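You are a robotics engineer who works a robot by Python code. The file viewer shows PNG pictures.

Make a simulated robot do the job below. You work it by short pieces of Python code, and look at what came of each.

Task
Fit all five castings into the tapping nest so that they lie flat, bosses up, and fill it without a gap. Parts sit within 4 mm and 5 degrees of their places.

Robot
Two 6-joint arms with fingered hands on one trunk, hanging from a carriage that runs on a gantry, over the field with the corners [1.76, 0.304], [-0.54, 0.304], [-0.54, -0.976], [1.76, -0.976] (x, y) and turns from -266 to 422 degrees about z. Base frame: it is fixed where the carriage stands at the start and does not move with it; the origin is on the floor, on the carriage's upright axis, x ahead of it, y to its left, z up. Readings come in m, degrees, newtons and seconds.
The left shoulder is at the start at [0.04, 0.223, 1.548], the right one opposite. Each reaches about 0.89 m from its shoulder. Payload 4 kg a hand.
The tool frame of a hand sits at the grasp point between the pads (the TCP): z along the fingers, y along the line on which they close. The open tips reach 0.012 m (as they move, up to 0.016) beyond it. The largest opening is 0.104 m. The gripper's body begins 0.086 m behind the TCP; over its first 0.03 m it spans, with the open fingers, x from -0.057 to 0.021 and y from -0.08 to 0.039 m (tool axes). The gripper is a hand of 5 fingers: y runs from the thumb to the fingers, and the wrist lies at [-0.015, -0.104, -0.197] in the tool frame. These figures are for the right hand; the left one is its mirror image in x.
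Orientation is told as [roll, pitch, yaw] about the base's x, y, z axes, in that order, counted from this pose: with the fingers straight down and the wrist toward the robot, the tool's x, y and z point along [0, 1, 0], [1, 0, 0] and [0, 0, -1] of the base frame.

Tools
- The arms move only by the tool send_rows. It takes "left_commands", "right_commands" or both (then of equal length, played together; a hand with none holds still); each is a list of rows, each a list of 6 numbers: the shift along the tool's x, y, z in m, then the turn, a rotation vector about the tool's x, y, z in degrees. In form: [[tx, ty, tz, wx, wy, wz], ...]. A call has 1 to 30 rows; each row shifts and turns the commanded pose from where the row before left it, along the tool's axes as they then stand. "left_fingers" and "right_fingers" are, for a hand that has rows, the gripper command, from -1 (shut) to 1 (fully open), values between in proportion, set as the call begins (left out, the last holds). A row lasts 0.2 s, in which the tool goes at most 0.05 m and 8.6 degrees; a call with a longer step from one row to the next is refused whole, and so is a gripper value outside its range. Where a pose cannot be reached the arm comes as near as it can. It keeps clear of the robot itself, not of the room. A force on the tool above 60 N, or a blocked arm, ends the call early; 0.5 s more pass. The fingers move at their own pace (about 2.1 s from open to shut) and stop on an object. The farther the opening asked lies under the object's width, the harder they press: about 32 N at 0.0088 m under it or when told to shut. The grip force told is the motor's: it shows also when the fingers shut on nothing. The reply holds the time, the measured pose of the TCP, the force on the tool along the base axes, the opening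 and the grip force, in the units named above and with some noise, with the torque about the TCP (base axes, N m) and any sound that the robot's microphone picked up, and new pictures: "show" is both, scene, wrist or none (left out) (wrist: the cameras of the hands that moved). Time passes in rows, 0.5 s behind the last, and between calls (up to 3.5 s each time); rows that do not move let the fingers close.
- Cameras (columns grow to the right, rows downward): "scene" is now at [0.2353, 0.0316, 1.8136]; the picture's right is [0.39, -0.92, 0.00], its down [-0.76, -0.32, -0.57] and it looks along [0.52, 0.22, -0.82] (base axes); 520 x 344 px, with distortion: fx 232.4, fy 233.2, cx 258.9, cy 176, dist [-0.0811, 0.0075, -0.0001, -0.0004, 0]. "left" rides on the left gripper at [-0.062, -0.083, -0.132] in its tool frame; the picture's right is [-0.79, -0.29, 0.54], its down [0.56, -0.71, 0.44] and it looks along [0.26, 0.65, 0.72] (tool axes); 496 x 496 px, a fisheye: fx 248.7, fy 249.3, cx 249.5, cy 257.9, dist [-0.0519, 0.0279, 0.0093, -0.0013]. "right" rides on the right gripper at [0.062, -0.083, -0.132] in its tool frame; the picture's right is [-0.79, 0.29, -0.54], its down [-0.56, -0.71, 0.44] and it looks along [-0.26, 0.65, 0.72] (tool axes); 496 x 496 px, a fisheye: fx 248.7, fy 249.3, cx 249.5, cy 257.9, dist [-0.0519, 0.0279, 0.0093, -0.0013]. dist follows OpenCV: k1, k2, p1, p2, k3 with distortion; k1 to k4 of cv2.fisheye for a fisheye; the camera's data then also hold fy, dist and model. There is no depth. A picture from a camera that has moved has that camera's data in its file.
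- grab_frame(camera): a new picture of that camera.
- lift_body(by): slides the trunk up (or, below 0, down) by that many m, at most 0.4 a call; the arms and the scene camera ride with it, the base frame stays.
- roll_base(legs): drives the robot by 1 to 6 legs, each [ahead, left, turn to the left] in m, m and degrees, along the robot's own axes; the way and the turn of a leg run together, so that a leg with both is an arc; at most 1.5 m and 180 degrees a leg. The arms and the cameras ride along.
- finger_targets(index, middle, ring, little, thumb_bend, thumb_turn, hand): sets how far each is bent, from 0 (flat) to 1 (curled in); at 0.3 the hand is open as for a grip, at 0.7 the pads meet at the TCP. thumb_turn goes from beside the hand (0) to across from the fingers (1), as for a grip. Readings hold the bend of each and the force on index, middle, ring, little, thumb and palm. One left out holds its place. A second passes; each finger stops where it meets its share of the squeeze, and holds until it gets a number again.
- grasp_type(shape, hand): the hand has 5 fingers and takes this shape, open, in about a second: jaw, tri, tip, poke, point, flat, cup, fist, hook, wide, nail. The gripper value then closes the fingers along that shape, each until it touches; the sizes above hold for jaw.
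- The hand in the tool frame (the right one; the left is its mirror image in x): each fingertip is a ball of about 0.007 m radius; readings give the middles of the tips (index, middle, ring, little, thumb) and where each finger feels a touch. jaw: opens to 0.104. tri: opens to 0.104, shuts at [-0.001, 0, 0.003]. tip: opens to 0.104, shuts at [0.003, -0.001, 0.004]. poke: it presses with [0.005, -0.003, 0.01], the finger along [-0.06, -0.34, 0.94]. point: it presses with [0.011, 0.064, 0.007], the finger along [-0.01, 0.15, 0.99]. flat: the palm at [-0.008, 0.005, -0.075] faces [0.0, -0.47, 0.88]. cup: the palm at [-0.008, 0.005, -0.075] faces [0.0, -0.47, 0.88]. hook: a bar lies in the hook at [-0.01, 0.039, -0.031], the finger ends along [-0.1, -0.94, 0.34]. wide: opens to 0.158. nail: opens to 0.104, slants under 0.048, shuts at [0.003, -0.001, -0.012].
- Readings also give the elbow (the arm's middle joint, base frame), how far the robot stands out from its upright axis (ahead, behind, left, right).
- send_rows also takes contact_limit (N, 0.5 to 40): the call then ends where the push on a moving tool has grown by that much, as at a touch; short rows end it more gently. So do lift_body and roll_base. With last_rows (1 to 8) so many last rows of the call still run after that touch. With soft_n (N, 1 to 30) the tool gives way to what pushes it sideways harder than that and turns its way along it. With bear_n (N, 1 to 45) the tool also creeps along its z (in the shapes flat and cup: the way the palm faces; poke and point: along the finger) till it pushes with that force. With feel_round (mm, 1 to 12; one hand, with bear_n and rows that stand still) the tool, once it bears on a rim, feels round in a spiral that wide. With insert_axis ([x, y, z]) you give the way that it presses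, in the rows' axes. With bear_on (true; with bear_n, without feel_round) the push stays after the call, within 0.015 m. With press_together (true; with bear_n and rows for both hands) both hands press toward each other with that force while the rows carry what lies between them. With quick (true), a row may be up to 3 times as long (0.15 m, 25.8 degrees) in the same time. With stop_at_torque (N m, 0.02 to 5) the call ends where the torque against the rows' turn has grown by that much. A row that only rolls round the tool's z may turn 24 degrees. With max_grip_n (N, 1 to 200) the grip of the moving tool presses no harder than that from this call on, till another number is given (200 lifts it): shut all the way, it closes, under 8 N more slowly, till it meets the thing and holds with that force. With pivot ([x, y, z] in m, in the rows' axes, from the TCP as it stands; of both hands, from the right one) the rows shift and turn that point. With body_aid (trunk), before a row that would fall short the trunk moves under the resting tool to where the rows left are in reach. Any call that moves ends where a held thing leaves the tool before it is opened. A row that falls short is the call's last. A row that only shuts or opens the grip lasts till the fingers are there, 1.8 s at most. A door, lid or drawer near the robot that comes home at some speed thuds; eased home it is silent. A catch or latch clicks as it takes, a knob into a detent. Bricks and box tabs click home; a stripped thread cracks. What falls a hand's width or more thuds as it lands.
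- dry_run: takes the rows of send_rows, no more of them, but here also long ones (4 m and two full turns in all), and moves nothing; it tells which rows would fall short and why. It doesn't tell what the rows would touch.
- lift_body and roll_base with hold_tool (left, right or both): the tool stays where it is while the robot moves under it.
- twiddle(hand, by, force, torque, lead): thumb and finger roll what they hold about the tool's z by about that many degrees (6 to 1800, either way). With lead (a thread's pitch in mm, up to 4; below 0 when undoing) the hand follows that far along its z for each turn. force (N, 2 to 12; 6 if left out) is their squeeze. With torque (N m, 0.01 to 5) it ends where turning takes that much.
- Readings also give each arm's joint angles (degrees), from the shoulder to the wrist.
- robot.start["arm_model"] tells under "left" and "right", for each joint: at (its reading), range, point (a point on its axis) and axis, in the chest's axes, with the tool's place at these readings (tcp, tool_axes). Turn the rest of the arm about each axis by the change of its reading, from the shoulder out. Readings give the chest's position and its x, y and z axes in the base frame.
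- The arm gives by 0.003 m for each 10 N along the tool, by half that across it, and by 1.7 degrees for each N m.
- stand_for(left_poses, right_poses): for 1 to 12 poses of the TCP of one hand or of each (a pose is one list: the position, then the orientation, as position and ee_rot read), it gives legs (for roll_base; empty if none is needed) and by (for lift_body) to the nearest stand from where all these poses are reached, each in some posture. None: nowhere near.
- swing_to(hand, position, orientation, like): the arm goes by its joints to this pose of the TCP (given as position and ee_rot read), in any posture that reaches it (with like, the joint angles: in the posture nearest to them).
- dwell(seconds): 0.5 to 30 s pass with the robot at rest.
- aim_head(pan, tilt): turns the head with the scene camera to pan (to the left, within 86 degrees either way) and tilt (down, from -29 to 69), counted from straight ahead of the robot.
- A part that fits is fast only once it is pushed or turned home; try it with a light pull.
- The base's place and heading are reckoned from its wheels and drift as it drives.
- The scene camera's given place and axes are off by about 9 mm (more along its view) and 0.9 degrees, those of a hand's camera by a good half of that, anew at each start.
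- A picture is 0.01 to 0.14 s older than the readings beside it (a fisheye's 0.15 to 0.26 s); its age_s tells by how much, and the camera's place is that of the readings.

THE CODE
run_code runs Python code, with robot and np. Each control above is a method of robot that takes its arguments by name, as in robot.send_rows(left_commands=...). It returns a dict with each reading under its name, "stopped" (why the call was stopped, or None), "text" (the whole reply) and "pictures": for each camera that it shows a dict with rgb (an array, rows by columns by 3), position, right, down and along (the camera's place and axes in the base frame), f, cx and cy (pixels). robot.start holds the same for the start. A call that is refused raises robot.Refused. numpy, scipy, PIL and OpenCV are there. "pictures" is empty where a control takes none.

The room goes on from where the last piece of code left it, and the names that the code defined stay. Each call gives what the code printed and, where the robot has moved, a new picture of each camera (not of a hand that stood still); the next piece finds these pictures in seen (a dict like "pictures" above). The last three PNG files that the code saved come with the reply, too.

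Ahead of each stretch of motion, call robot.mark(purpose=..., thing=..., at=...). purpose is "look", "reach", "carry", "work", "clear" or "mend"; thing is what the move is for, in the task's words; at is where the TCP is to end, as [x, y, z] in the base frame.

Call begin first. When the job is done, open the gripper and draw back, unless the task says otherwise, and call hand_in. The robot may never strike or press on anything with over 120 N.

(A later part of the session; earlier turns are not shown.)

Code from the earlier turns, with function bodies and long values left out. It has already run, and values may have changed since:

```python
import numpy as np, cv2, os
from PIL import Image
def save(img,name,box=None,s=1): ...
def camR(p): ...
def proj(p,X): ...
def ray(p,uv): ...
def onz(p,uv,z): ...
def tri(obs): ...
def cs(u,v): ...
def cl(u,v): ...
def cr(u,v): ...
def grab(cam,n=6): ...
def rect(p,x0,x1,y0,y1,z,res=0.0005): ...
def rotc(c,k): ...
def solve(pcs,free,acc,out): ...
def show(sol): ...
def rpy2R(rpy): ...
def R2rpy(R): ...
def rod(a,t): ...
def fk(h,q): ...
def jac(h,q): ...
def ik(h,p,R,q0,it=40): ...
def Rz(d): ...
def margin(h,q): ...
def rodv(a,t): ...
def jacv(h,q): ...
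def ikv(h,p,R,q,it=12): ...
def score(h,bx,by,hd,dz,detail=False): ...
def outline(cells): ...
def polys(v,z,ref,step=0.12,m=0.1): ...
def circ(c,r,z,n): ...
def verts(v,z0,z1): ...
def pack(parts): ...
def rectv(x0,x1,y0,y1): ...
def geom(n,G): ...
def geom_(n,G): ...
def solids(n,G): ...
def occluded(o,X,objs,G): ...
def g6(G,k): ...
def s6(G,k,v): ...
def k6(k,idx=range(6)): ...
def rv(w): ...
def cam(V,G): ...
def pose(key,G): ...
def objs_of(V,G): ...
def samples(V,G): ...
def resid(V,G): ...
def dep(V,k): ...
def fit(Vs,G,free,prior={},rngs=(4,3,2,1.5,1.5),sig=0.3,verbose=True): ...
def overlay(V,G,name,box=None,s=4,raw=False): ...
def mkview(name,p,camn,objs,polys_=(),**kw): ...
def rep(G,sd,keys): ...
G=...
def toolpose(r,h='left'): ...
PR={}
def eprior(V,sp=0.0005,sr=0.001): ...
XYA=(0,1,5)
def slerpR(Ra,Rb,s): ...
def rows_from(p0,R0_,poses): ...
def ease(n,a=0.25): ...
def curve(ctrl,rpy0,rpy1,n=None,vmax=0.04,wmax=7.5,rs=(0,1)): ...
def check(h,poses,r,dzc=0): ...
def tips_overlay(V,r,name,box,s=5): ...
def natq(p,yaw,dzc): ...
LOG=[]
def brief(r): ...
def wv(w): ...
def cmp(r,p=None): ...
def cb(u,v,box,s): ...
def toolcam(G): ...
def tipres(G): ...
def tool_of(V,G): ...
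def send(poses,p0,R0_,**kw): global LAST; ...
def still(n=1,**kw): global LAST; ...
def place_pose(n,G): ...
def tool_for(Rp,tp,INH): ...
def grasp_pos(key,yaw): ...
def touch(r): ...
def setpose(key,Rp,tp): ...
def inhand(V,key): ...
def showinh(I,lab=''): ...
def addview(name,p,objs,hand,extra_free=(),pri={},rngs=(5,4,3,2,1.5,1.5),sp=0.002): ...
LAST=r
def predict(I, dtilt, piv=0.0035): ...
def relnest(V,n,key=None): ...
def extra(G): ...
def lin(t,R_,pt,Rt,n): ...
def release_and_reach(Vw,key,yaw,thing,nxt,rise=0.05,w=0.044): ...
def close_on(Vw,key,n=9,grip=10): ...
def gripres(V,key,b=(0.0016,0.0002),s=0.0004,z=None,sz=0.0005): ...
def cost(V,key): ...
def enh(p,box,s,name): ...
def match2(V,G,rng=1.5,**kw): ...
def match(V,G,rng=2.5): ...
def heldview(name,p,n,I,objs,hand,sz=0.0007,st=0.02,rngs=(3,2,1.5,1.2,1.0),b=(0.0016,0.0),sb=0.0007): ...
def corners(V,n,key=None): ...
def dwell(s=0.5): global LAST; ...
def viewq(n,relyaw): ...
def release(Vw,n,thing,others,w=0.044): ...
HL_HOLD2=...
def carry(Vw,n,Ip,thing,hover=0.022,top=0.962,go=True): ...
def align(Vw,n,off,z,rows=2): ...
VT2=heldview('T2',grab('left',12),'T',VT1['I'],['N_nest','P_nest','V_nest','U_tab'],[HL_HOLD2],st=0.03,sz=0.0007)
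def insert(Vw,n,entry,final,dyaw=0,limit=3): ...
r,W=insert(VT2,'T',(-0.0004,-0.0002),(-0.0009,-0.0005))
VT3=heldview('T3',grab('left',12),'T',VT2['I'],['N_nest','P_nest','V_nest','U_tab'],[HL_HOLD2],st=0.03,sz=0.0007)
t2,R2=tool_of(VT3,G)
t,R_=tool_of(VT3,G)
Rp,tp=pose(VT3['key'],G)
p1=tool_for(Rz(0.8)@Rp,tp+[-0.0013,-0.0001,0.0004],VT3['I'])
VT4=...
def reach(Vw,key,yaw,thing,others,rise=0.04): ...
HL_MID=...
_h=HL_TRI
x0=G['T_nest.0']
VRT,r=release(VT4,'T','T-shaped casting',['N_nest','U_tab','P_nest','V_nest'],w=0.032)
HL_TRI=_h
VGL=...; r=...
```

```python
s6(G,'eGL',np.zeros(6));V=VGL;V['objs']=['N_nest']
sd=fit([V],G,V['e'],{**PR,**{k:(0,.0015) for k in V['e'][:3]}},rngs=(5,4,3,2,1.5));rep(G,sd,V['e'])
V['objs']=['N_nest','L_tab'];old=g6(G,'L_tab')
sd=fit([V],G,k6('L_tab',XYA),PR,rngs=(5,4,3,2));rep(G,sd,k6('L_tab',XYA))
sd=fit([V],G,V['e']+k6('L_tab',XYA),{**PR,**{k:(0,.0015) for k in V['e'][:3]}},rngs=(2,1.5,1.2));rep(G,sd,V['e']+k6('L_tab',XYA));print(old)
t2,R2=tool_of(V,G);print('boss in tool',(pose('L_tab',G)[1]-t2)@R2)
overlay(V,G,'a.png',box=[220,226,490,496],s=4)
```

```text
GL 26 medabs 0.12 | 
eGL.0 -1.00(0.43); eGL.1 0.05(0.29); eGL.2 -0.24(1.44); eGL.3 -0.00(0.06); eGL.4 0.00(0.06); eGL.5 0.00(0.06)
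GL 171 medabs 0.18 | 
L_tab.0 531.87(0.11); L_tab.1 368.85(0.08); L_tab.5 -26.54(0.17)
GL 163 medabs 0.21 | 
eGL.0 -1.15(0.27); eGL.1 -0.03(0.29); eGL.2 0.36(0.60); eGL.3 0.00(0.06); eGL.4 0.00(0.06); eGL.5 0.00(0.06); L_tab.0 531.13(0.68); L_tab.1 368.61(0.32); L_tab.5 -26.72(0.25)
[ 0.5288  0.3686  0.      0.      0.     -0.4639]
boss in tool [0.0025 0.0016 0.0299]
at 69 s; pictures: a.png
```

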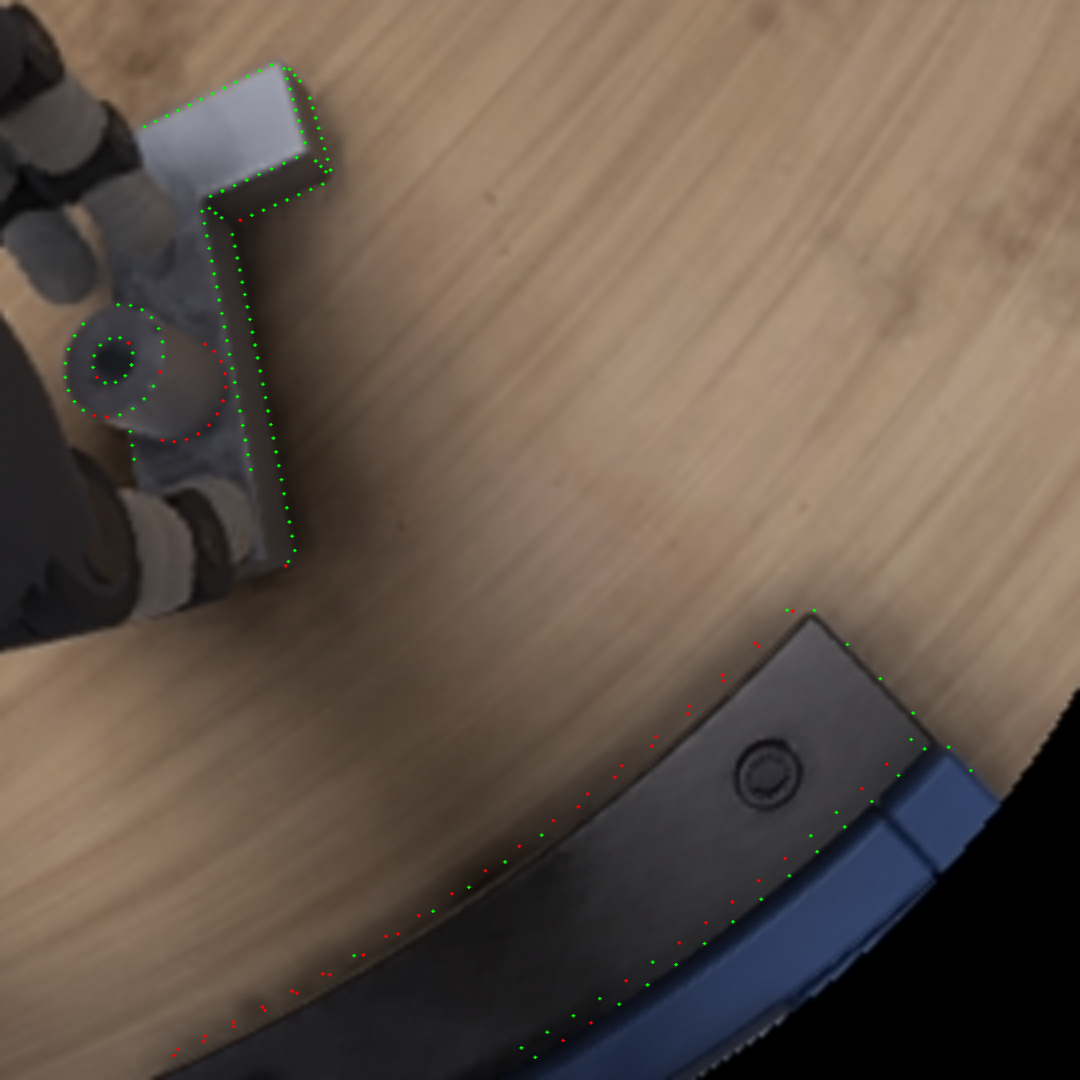

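```python
s6(G,'L_tab',old);s6(G,'eGL',[-0.0036,0,0.0003,0,0,0])
sd=fit([V],G,V['e']+k6('L_tab',XYA),{**PR,**{k:(0,.003) for k in V['e'][:3]}},rngs=(2,2,1.5,1.2));rep(G,sd,V['e']+k6('L_tab',XYA))
t2,R2=tool_of(V,G);b=(pose('L_tab',G)[1]-t2)@R2;print('boss in tool',b)
overlay(V,G,'b.png',box=[220,226,490,496],s=4)
if 0.0285<b[2]<0.0315:
    ZG=0.0275
    r=close_on(VGL,'L_tab',n=10)
    s6(G,'L_tab_h',g6(G,'L_tab'))
    p=grab('left',12);VHL=mkview('HL',p,'cl',['L_tab_h','N_nest'],[HL_HOLD2]);VHL['e']=eprior(VHL,0.001,0.0015);s6(G,'eHL',g6(G,'eGL'))
    sd=fit([VHL],G,VHL['e']+k6('L_tab_h',XYA),{**PR,**{k:(G[k],.0015) for k in VHL['e'][:3]}},rngs=(3,2,2,1.5,1.2));rep(G,sd,VHL['e']+k6('L_tab_h',XYA))
    I0=inhand(VHL,'L_tab_h');showinh(I0)
    overlay(VHL,G,'a.png',box=[220,226,490,496],s=4)
```

```text
GL 201 medabs 0.16 | 
eGL.0 -4.20(0.25); eGL.1 -0.09(0.30); eGL.2 0.79(0.56); eGL.3 0.01(0.06); eGL.4 -0.00(0.06); eGL.5 -0.01(0.06); L_tab.0 527.64(0.62); L_tab.1 368.47(0.32); L_tab.5 -26.94(0.24)
boss in tool [0.0027 0.002  0.0303]
shift [1.3219 1.8399 2.8368]
{'stopped': None, 't': 71.2, 'left_position': [0.531, 0.3698, 0.8883], 'left_ee_rot': [0.0, 0.0, 164.9], 'left_contact_force': [0.2, -0.1, -0.2], 'left_ft_torque': [0.0, -0.02, 0.01], 'left_width': 0.0147, 'left_gripper_force': 6.9, 'left_finger forces': [2.8, 2.7, 0.0, 0.0, 5.3, 0.1], 'left_fingertips': [[-0.0071, 0.0124, 0.0029], [0.0102, 0.012, 0.0028], [0.0267, -0.0077, -0.0616], [0.0418, -0.01, -0.0661], [0.0006, -0.0157, 0.0033]], 'left_joint angles': [-32.9, 19.9, 0.0, 87.5, -10.5, -78.8, 135.7], 'chest position': [0.7893, -0.0754, 1.5474], 'robot x, y, heading': [0.7892, -0.0762, 41.0]}
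["left joints allow a turn about the tool's z of: [80.0, -50.0]"]
touch [[-0.0046, 0.0083, 0.0033], [0.0069, 0.0079, 0.0027], None, None, [0.0013, -0.0101, 0.0022]] mean [0.02, 0.0, 0.1] bend [0.67, 0.67, 0.99, 1.0, 0.63, 1.0]
HL 210 medabs 0.15 | 
eHL.0 -2.12(0.30); eHL.1 0.29(0.36); eHL.2 -0.72(0.37); eHL.3 0.01(0.08); eHL.4 -0.05(0.08); eHL.5 -0.01(0.08); L_tab_h.0 528.66(0.35); L_tab_h.1 368.72(0.34); L_tab_h.5 -26.53(0.19)
 in hand mm [ 1.27 -0.1  27.43] tilt(x,y comp of up) deg [-0.02 -0.04] yaw -78.43
at 71 s; pictures: scene, left, b.png, a.png
```

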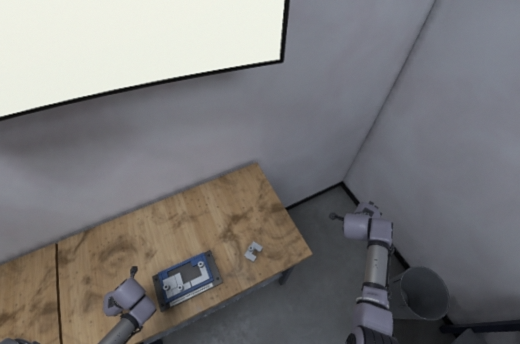

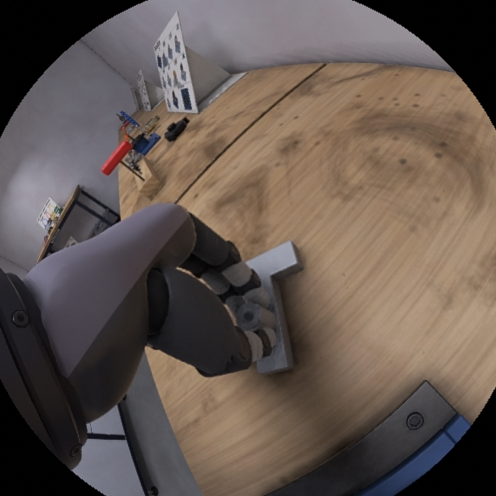

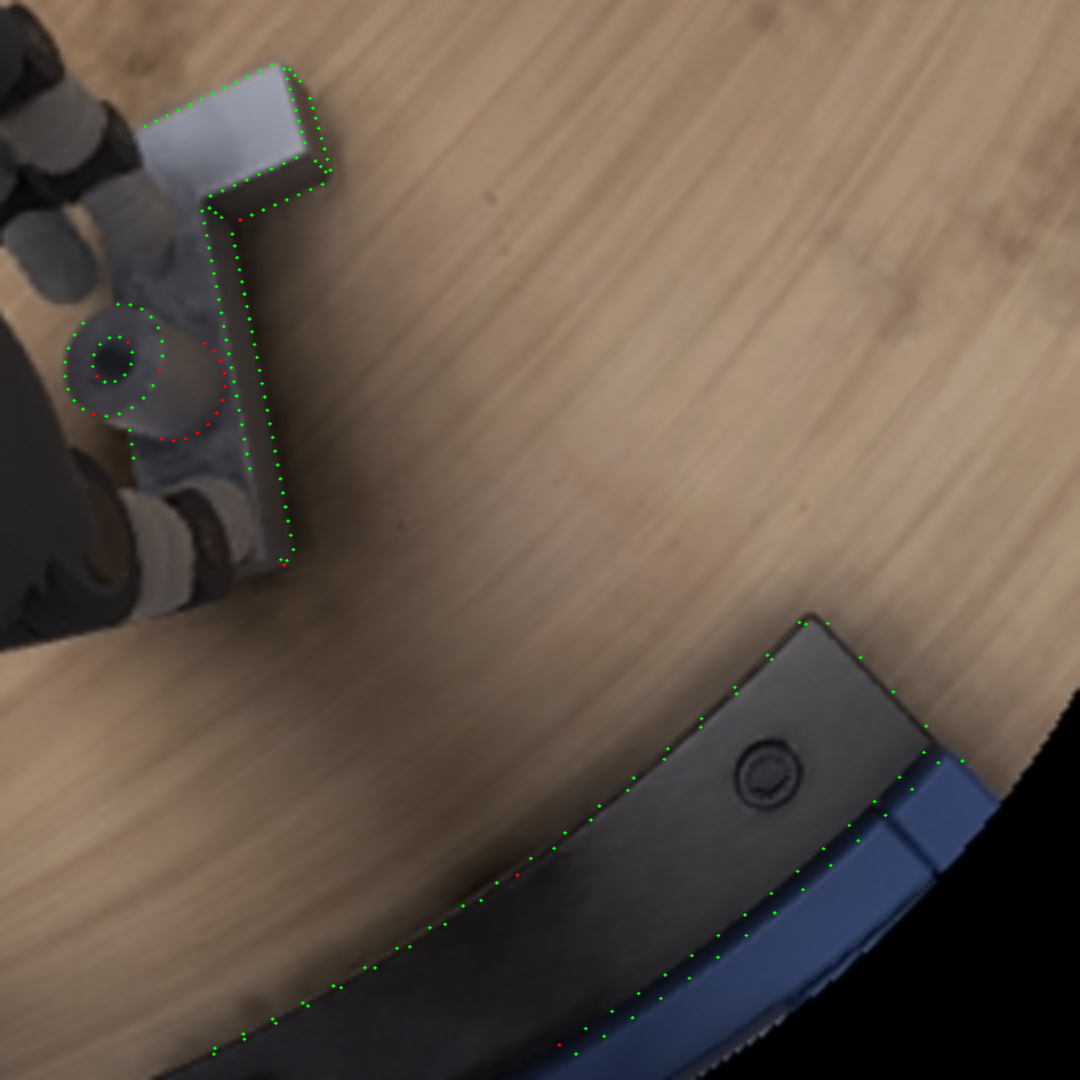

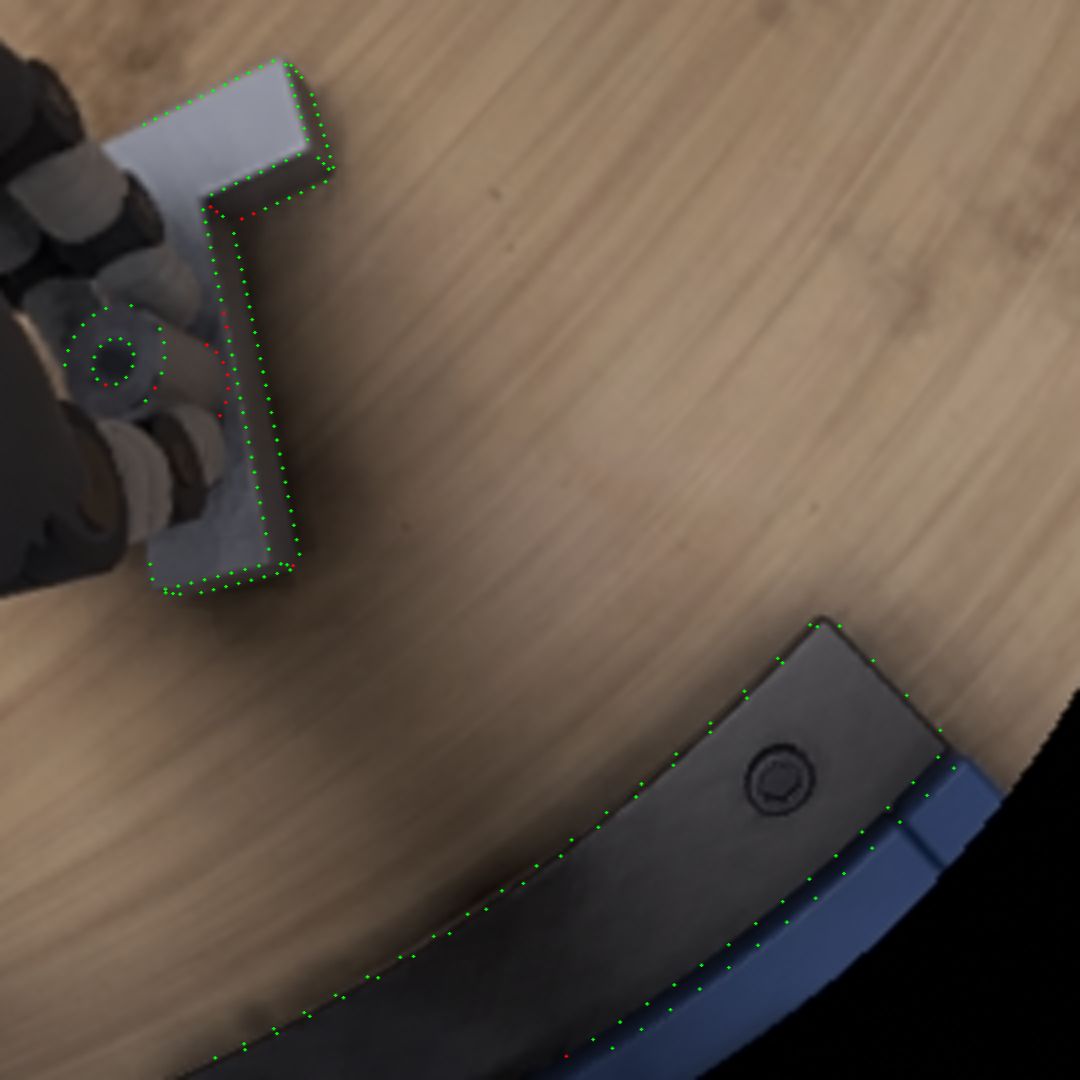

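```python
def send(poses,p0,R0_,**kw):
    global LAST
    assert len(poses)<=30,len(poses)
    r=robot.send_rows(left_commands=rows_from(p0,R0_,poses),**kw);brief(r);LOG.append(r);LAST=r;return r
OBST=['P_nest','V_nest','T_nest','U_tab']
Ip=predict(I0,(-2,2));Ip=(Ip[0],Ip[1]+[0,0,0.0003])
r,W=carry(VHL,'L',Ip,'L-shaped casting into the tapping nest')
if r is not None:
    VL_1=heldview('LL1',grab('left',12),'L',Ip,['N_nest','P_nest','V_nest','T_nest','U_tab'],[HL_HOLD2],st=0.06,sz=0.001,rngs=(5,4,3,2,1.5,1.2,1.0));relnest(VL_1,'L');corners(VL_1,'L')
    overlay(VL_1,G,'b.png',box=[200,220,380,400],s=5);Image.fromarray(enh(VL_1['p'],[200,220,380,400],5,'')).save('a.png')
```

```text
left n 30 ok True min margin 14.7 sv 0.047 maxstep 16.6 end q [-32.  35.  99.  62. -34. -43.]
least clearance (np.float64(0.026190057336866995), 'P_nest', 22)
{'stopped': None, 't': 77.3, 'left_position': [0.7383, 0.3919, 0.9216], 'left_ee_rot': [-2.1, -2.0, 11.3], 'left_contact_force': [-0.7, -0.4, -0.8], 'left_ft_torque': [0.01, -0.02, -0.02], 'left_width': 0.0131, 'left_gripper_force': 9.9, 'left_finger forces': [5.1, 5.0, 0.0, 0.0, 8.4, 0.0], 'left_fingertips': [[-0.0072, 0.0121, 0.0031], [0.0112, 0.0123, 0.0037], [0.027, -0.0036, -0.0653], [0.0429, -0.0066, -0.0705], [0.0001, -0.0153, 0.0017]], 'left_joint angles': [-31.8, 34.3, 0.0, 99.7, 61.6, -34.0, -43.4], 'chest position': [0.7893, -0.0754, 1.5474], 'robot x, y, heading': [0.7892, -0.0762, 41.0]}
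["left joints allow a turn about the tool's z of: [130.0, -200.0]"]
touch [[-0.0039, 0.0085, 0.0034], [0.0069, 0.0084, 0.004], None, None, [0.0016, -0.0098, 0.0023]] mean [0.02, 0.17, -1.75] bend [0.67, 0.66, 1.0, 1.0, 0.64, 1.0]
LL1 1022 medabs 0.17 | 
eLL1.0 -3.19(0.11); eLL1.1 -1.57(0.23); eLL1.2 0.05(0.17); eLL1.3 -0.06(0.07); eLL1.4 -0.07(0.04); eLL1.5 -0.05(0.03); L_free_LL1.0 734.56(0.25); L_free_LL1.1 392.82(0.20); L_free_LL1.2 894.15(0.47); L_free_LL1.3 1.77(0.44); L_free_LL1.4 2.77(0.30); L_free_LL1.5 177.65(0.23)
LL1 in hand mm [ 3.25 -2.13 27.64] tilt(x,y comp of up) deg [-4.36  4.36] yaw -76.49
L offset mm [-0.54 -3.04 21.87] rot deg [ 1.7   2.8  -2.16]
  corner (5,4) off [-0.2 -5.3 19.3]
  corner (1,4) off [-0.  -1.7 24. ]
  corner (1,3) off [-0.9 -1.7 23.3]
  corner (4,3) off [-1.  -4.4 19.7]
  corner (4,2) off [-2.  -4.3 19. ]
  corner (5,2) off [-2.  -5.2 17.9]
at 77 s; pictures: scene, left, b.png, a.png
```

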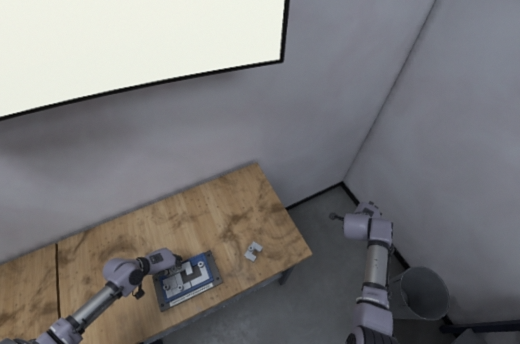

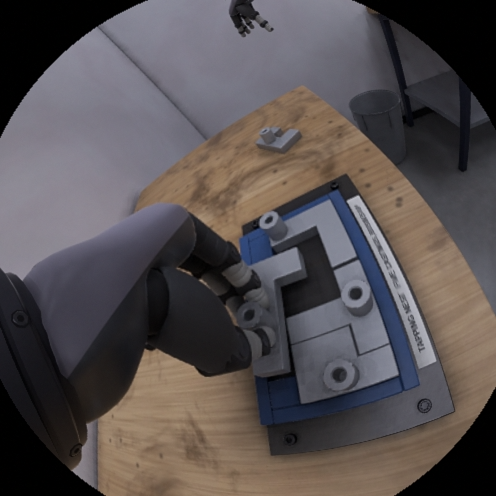

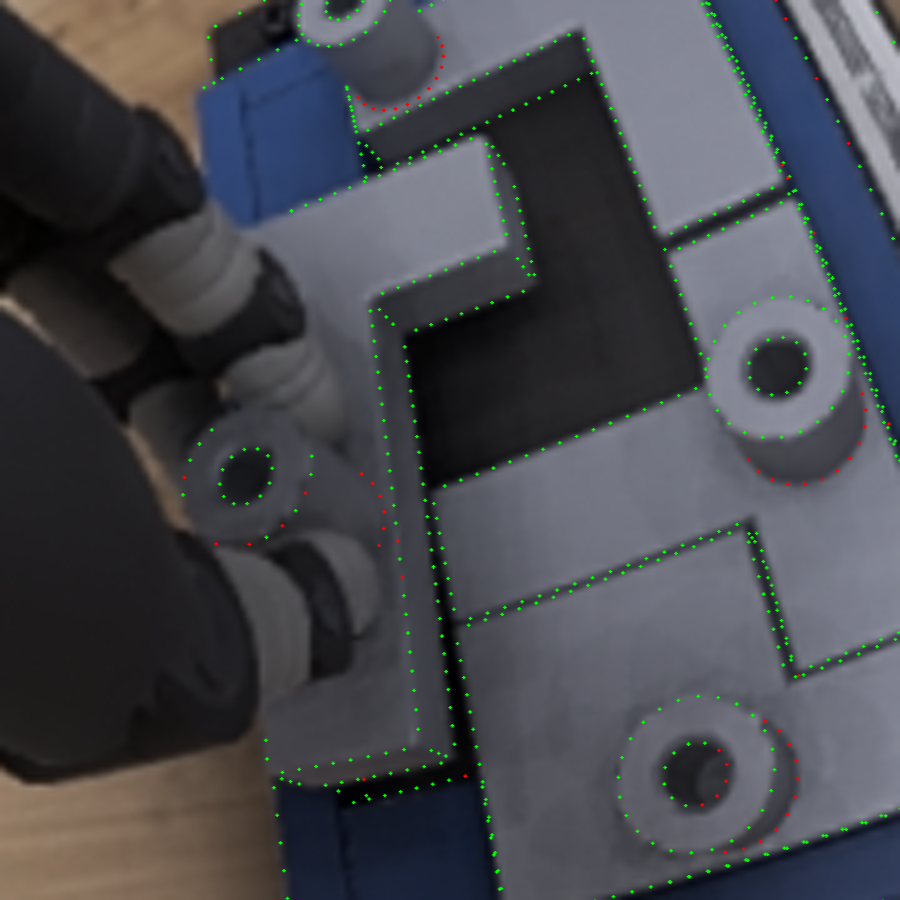

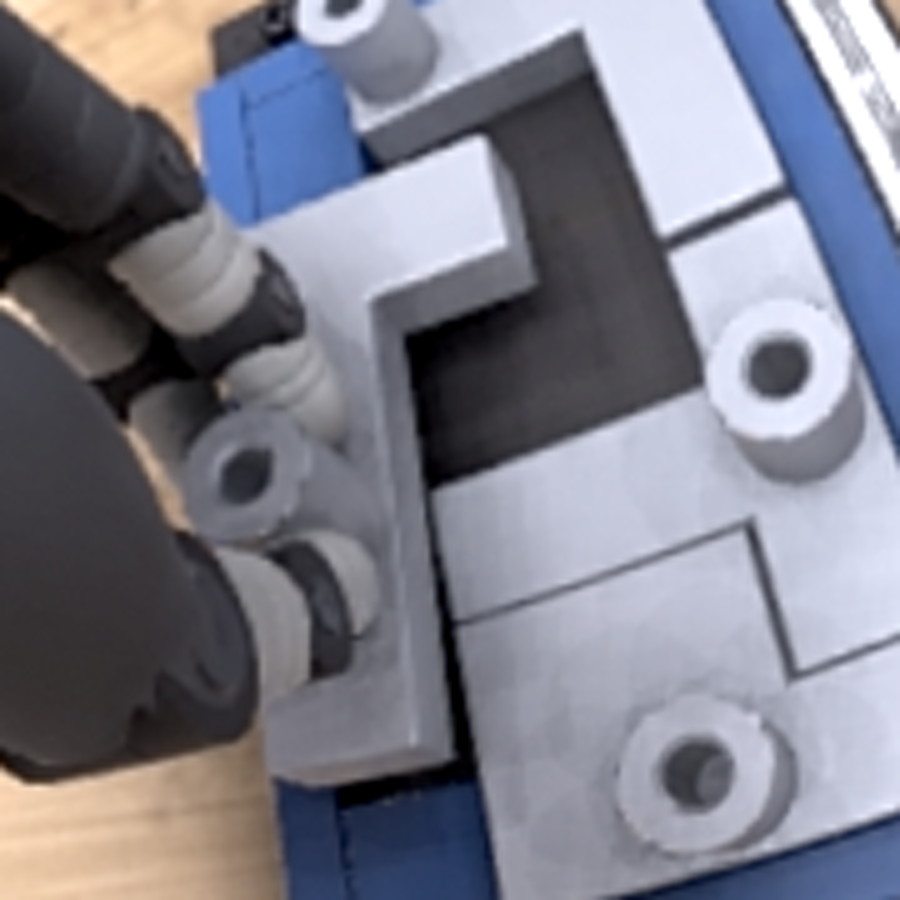

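```python
pt,Rt=align(VL_1,'L',(0,0),0.0152)
VL_2=heldview('LL2',grab('left',12),'L',VL_1['I'],['N_nest','P_nest','V_nest','T_nest','U_tab'],[HL_HOLD2],st=0.03,sz=0.0007);relnest(VL_2,'L');corners(VL_2,'L')
t2,R2=tool_of(VL_2,G);print('tool reached - wanted',(t2-pt)*1e3,R2rpy(R2)-R2rpy(Rt))
overlay(VL_2,G,'b.png',box=[200,220,380,400],s=5);Image.fromarray(enh(VL_2['p'],[200,220,380,400],5,'')).save('a.png')
```

```text
move [-0.7553  3.9071 -6.5808] [-4.3796 -4.3603 13.6428]
{'stopped': None, 't': 78.4, 'left_position': [0.7353, 0.3957, 0.9151], 'left_ee_rot': [-4.0, -4.4, 13.9], 'left_contact_force': [0.1, 0.3, -1.6], 'left_ft_torque': [-0.02, 0.06, -0.02], 'left_width': 0.0131, 'left_gripper_force': 9.6, 'left_finger forces': [5.1, 4.9, 0.1, 0.1, 8.6, 0.0], 'left_fingertips': [[-0.0072, 0.0121, 0.0031], [0.0112, 0.0123, 0.0037], [0.027, -0.0036, -0.0653], [0.0429, -0.0066, -0.0705], [0.0001, -0.0153, 0.0017]], 'left_joint angles': [-31.0, 35.4, 0.0, 96.5, 69.8, -31.6, -47.8], 'chest position': [0.7893, -0.0755, 1.5474], 'robot x, y, heading': [0.7892, -0.0762, 41.0]}
["left joints allow a turn about the tool's z of: [130.0, -200.0]"]
touch [[-0.0049, 0.0081, 0.0029], [0.0063, 0.008, 0.0041], None, None, [0.0012, -0.009, 0.0027]] mean [0.06, -0.48, -1.09] bend [0.67, 0.66, 1.0, 1.0, 0.64, 1.0]
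LL2 993 medabs 0.16 | 
eLL2.0 -1.04(0.10); eLL2.1 -0.38(0.22); eLL2.2 -0.52(0.17); eLL2.3 -0.05(0.07); eLL2.4 -0.06(0.04); eLL2.5 -0.01(0.03); L_free_LL2.0 734.06(0.24); L_free_LL2.1 397.96(0.18); L_free_LL2.2 887.42(0.42); L_free_LL2.3 0.58(0.40); L_free_LL2.4 0.32(0.28); L_free_LL2.5 -179.98(0.20)
LL2 in hand mm [ 3.3  -2.24 27.53] tilt(x,y comp of up) deg [-4.62  4.55] yaw -76.51
L offset mm [-1.06  2.09 15.15] rot deg [0.58 0.32 0.21]
  corner (5,4) off [-1.1  2.3 14.9]
  corner (1,4) off [-1.1  2.  15.5]
  corner (1,3) off [-1.   2.  15.2]
  corner (4,3) off [-1.   2.2 14.8]
  corner (4,2) off [-0.9  2.2 14.6]
  corner (5,2) off [-0.9  2.3 14.5]
tool reached - wanted [-0.8859  1.8826 -0.1543] [ 0.3867 -0.0149  0.1666]
at 78 s; pictures: scene, left, b.png, a.png
```

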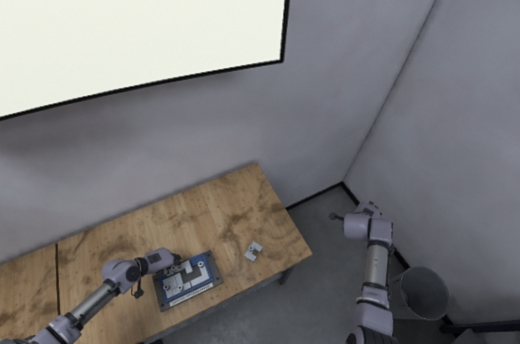

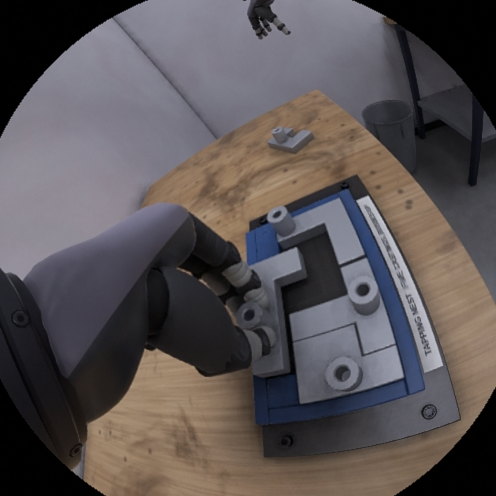

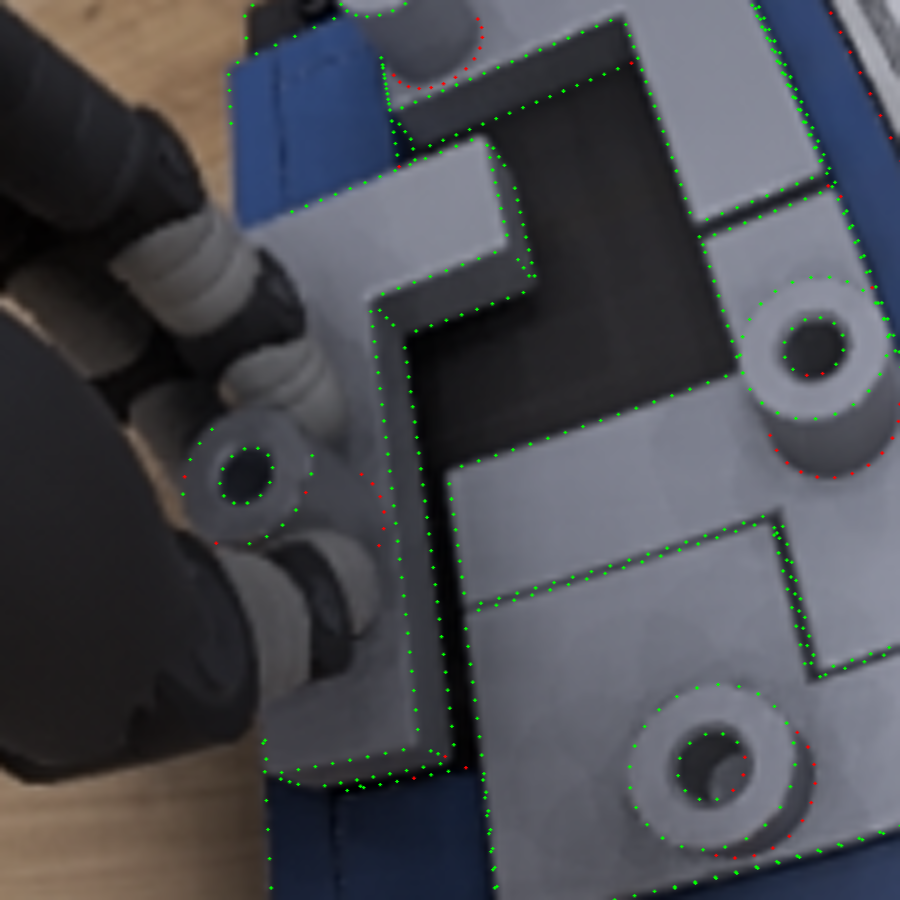

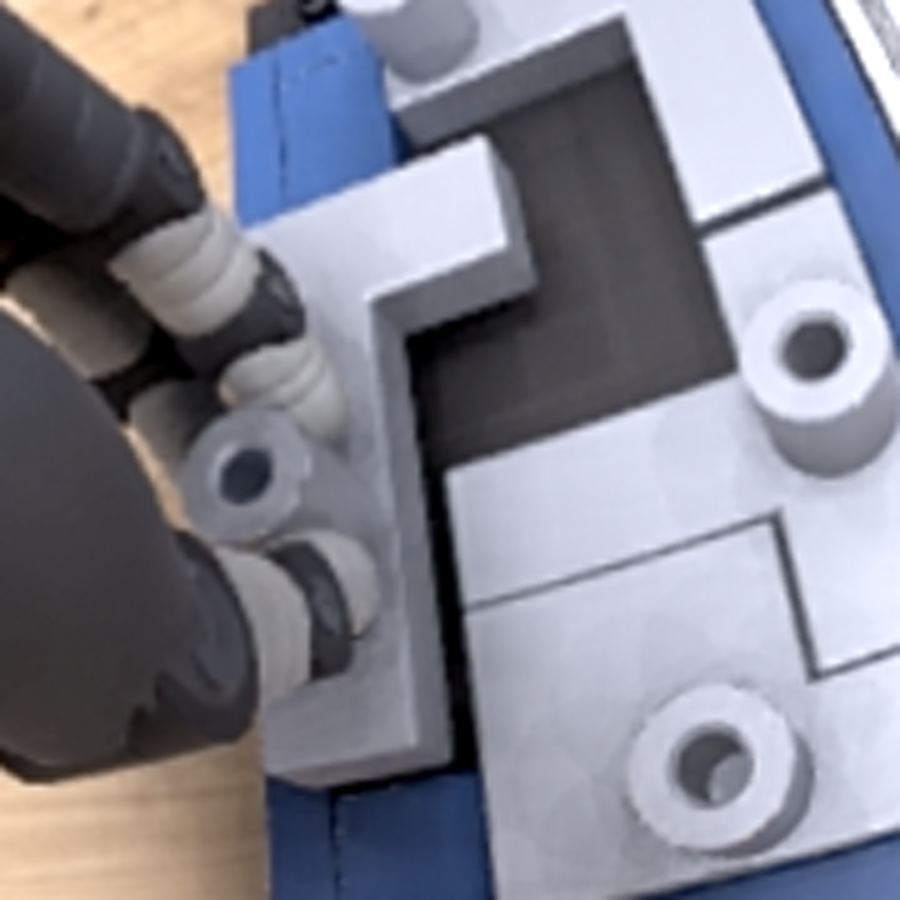

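```python
t,R_=tool_of(VL_2,G);Rg,tg=place_pose('L',G);Rp,tp=pose(VL_2['key'],G)
a=tool_for(Rp,tg+[0,0.0002,0.0142],VL_2['I']);b=tool_for(Rp,tg+[0,0.0002,0.0122],VL_2['I'])
r=send([a,b,b,b,b],t,R_,contact_limit=3);touch(r)
VL_3=heldview('LL3',grab('left',12),'L',VL_2['I'],['N_nest','P_nest','V_nest','T_nest','U_tab'],[HL_HOLD2],st=0.03,sz=0.0007);relnest(VL_3,'L');corners(VL_3,'L')
t2,R2=tool_of(VL_3,G);print('tool reached - wanted',(t2-b[0])*1e3,R2rpy(R2)-R2rpy(b[1]))
overlay(VL_3,G,'b.png',box=[200,220,380,400],s=5)
```

```text
{'stopped': None, 't': 79.6, 'left_position': [0.7371, 0.3928, 0.9117], 'left_ee_rot': [-4.0, -4.4, 13.7], 'left_contact_force': [-0.2, 0.9, 0.0], 'left_ft_torque': [0.01, 0.02, 0.02], 'left_width': 0.0131, 'left_gripper_force': 9.6, 'left_finger forces': [5.0, 4.9, 0.2, 0.0, 8.0, 0.0], 'left_fingertips': [[-0.0062, 0.012, 0.0038], [0.0112, 0.0123, 0.0037], [0.027, -0.0036, -0.0653], [0.0429, -0.0066, -0.0705], [0.0001, -0.0153, 0.0017]], 'left_joint angles': [-30.9, 34.6, 0.0, 96.3, 69.3, -31.7, -48.2], 'chest position': [0.7893, -0.0754, 1.5474], 'robot x, y, heading': [0.7892, -0.0762, 41.0]}
["left joints allow a turn about the tool's z of: [130.0, -200.0]"]
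touch [[-0.0039, 0.0081, 0.0032], [0.0072, 0.0078, 0.0038], None, None, [0.0006, -0.01, 0.0035]] mean [0.06, 0.53, -0.69] bend [0.67, 0.67, 1.0, 1.0, 0.64, 1.0]
LL3 995 medabs 0.14 | 
eLL3.0 -2.00(0.10); eLL3.1 -0.76(0.22); eLL3.2 0.12(0.16); eLL3.3 -0.03(0.07); eLL3.4 -0.04(0.03); eLL3.5 0.08(0.03); L_free_LL3.0 734.48(0.25); L_free_LL3.1 394.96(0.20); L_free_LL3.2 884.42(0.43); L_free_LL3.3 0.90(0.44); L_free_LL3.4 0.82(0.28); L_free_LL3.5 180.89(0.21)
LL3 in hand mm [ 3.42 -2.59 27.6 ] tilt(x,y comp of up) deg [-5.04  4.86] yaw -77.48
L offset mm [-0.63 -0.91 12.14] rot deg [0.9  0.82 1.08]
  corner (5,4) off [-0.9  0.2 11.5]
  corner (1,4) off [-0.8 -1.6 12.8]
  corner (1,3) off [-0.4 -1.6 12.5]
  corner (4,3) off [-0.4 -0.2 11.4]
  corner (4,2) off [ 0.  -0.2 11.1]
  corner (5,2) off [ 0.   0.2 10.7]
tool reached - wanted [-0.2275 -1.1221  0.048 ] [ 0.0006  0.0889 -0.0653]
at 80 s; pictures: scene, left, b.png
```

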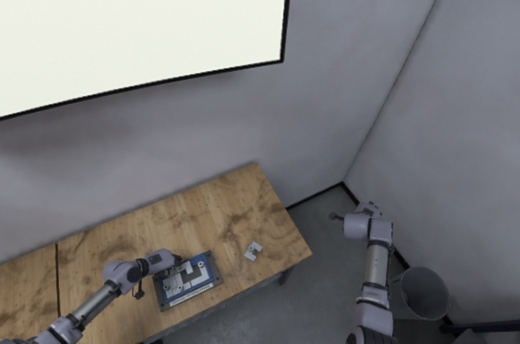

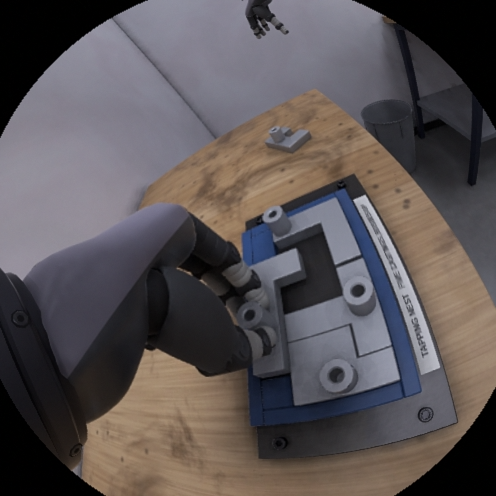

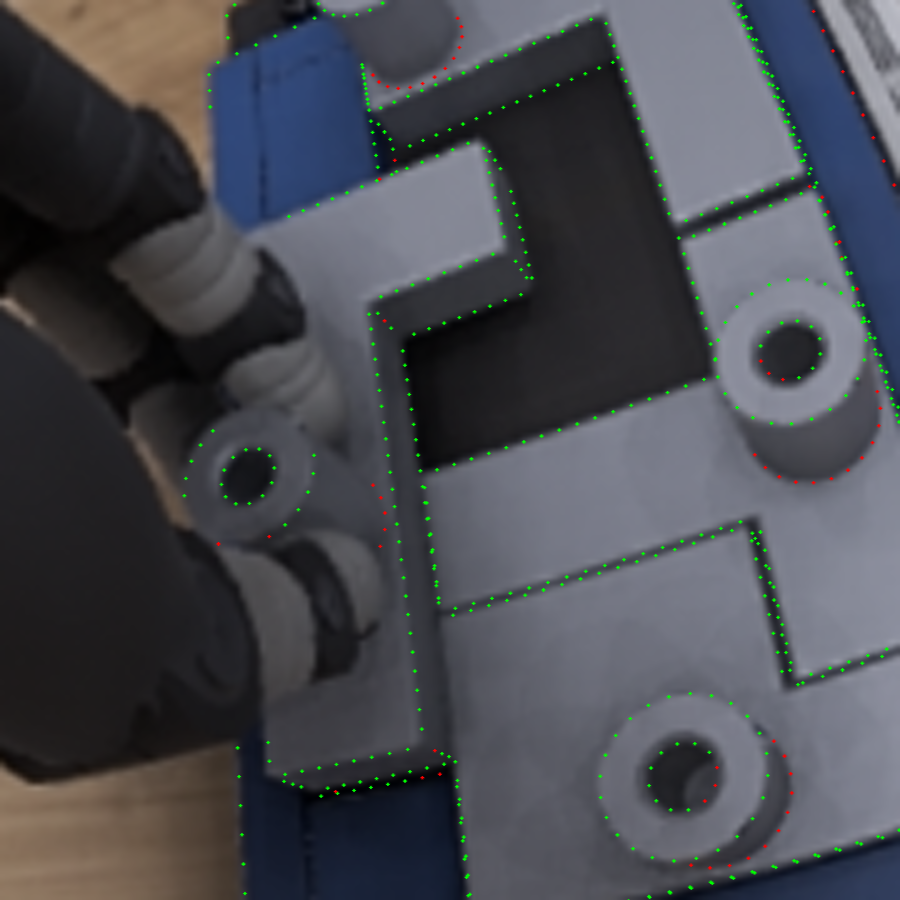

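```python
def insert(Vw,n,entry,final,dyaw=0,limit=3,zs=None):
    t,R_=tool_of(Vw,G);Rg,tg=place_pose(n,G);Rp,tp=pose(Vw['key'],G);z0=tp[2]-tg[2]
    Rp2=Rz(dyaw)@Rp;poses=[]
    zs=zs or [z0]+[z for z in(0.0125,0.009,0.0055,0.002,-0.0012) if z<z0-0.001]
    for z in zs:
        o=entry if z>0.006 else final
        poses.append(tool_for(Rp2,tg+[o[0],o[1],z],Vw['I']))
    poses+=[poses[-1]]*2
    r=send(poses,t,R_,contact_limit=limit);touch(r);return r,poses[-1]
r,W=insert(VL_3,'L',(-0.0001,-0.0002),(0,0.0003),dyaw=-0.9)
VL_4=heldview('LL4',grab('left',12),'L',VL_3['I'],['N_nest','P_nest','V_nest','T_nest','U_tab'],[HL_HOLD2],st=0.03,sz=0.0007);relnest(VL_4,'L');corners(VL_4,'L')
t2,R2=tool_of(VL_4,G);print('tool reached - wanted',(t2-W[0])*1e3,R2rpy(R2)-R2rpy(W[1]))
overlay(VL_4,G,'b.png',box=[200,220,380,400],s=5);Image.fromarray(enh(VL_4['p'],[200,220,380,400],5,'')).save('a.png')
```

```text
{'stopped': "stopped in row 6 (left hand): the force on the tool changed by as much as was asked; the commanded pose now lies on the row's line, as far along as the tool got", 't': 81.4, 'left_position': [0.7377, 0.3953, 0.8995], 'left_ee_rot': [-4.0, -4.3, 12.9], 'left_contact_force': [0.0, -0.1, -0.6], 'left_ft_torque': [0.04, 0.04, -0.04], 'left_width': 0.0131, 'left_gripper_force': 9.6, 'left_finger forces': [5.3, 4.8, 0.0, 0.0, 8.4, 0.0], 'left_fingertips': [[-0.0068, 0.0105, 0.0024], [0.0102, 0.0116, 0.0036], [0.027, -0.0036, -0.0653], [0.0429, -0.0066, -0.0705], [-0.0007, -0.0153, 0.0028]], 'left_joint angles': [-28.7, 33.6, 0.0, 93.0, 71.7, -32.9, -52.5], 'chest position': [0.7893, -0.0754, 1.5474], 'robot x, y, heading': [0.7892, -0.0762, 41.0]}
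["left joints allow a turn about the tool's z of: [130.0, -200.0]", "stopped in row 6 (left hand): the force on the tool changed by as much as was asked; the commanded pose now lies on the row's line, as far along as the tool got"]
touch [[-0.0037, 0.0066, 0.0032], [0.0055, 0.0081, 0.0036], None, None, [-0.0001, -0.0088, 0.0024]] mean None bend [0.68, 0.67, 1.0, 1.0, 0.64, 1.0]
LL4 938 medabs 0.17 | 
eLL4.0 -2.96(0.09); eLL4.1 0.07(0.20); eLL4.2 -0.57(0.15); eLL4.3 -0.02(0.07); eLL4.4 -0.03(0.03); eLL4.5 0.03(0.03); L_free_LL4.0 735.92(0.28); L_free_LL4.1 397.19(0.21); L_free_LL4.2 872.62(0.45); L_free_LL4.3 0.23(0.47); L_free_LL4.4 -0.61(0.32); L_free_LL4.5 -180.44(0.22)
LL4 in hand mm [ 3.08 -1.99 27.68] tilt(x,y comp of up) deg [-4.11  3.6 ] yaw -76.86
L offset mm [0.8  1.32 0.35] rot deg [ 0.23 -0.6  -0.25]
  corner (5,4) off [0.8 1.1 1. ]
  corner (1,4) off [0.9 1.5 0. ]
  corner (1,3) off [ 0.8  1.5 -0.1]
  corner (4,3) off [0.7 1.2 0.7]
  corner (4,2) off [0.6 1.2 0.6]
  corner (5,2) off [0.6 1.1 0.8]
tool reached - wanted [0.158  1.2492 1.5577] [-0.0388  0.0414  0.1094]
at 81 s; pictures: scene, left, b.png, a.png
```

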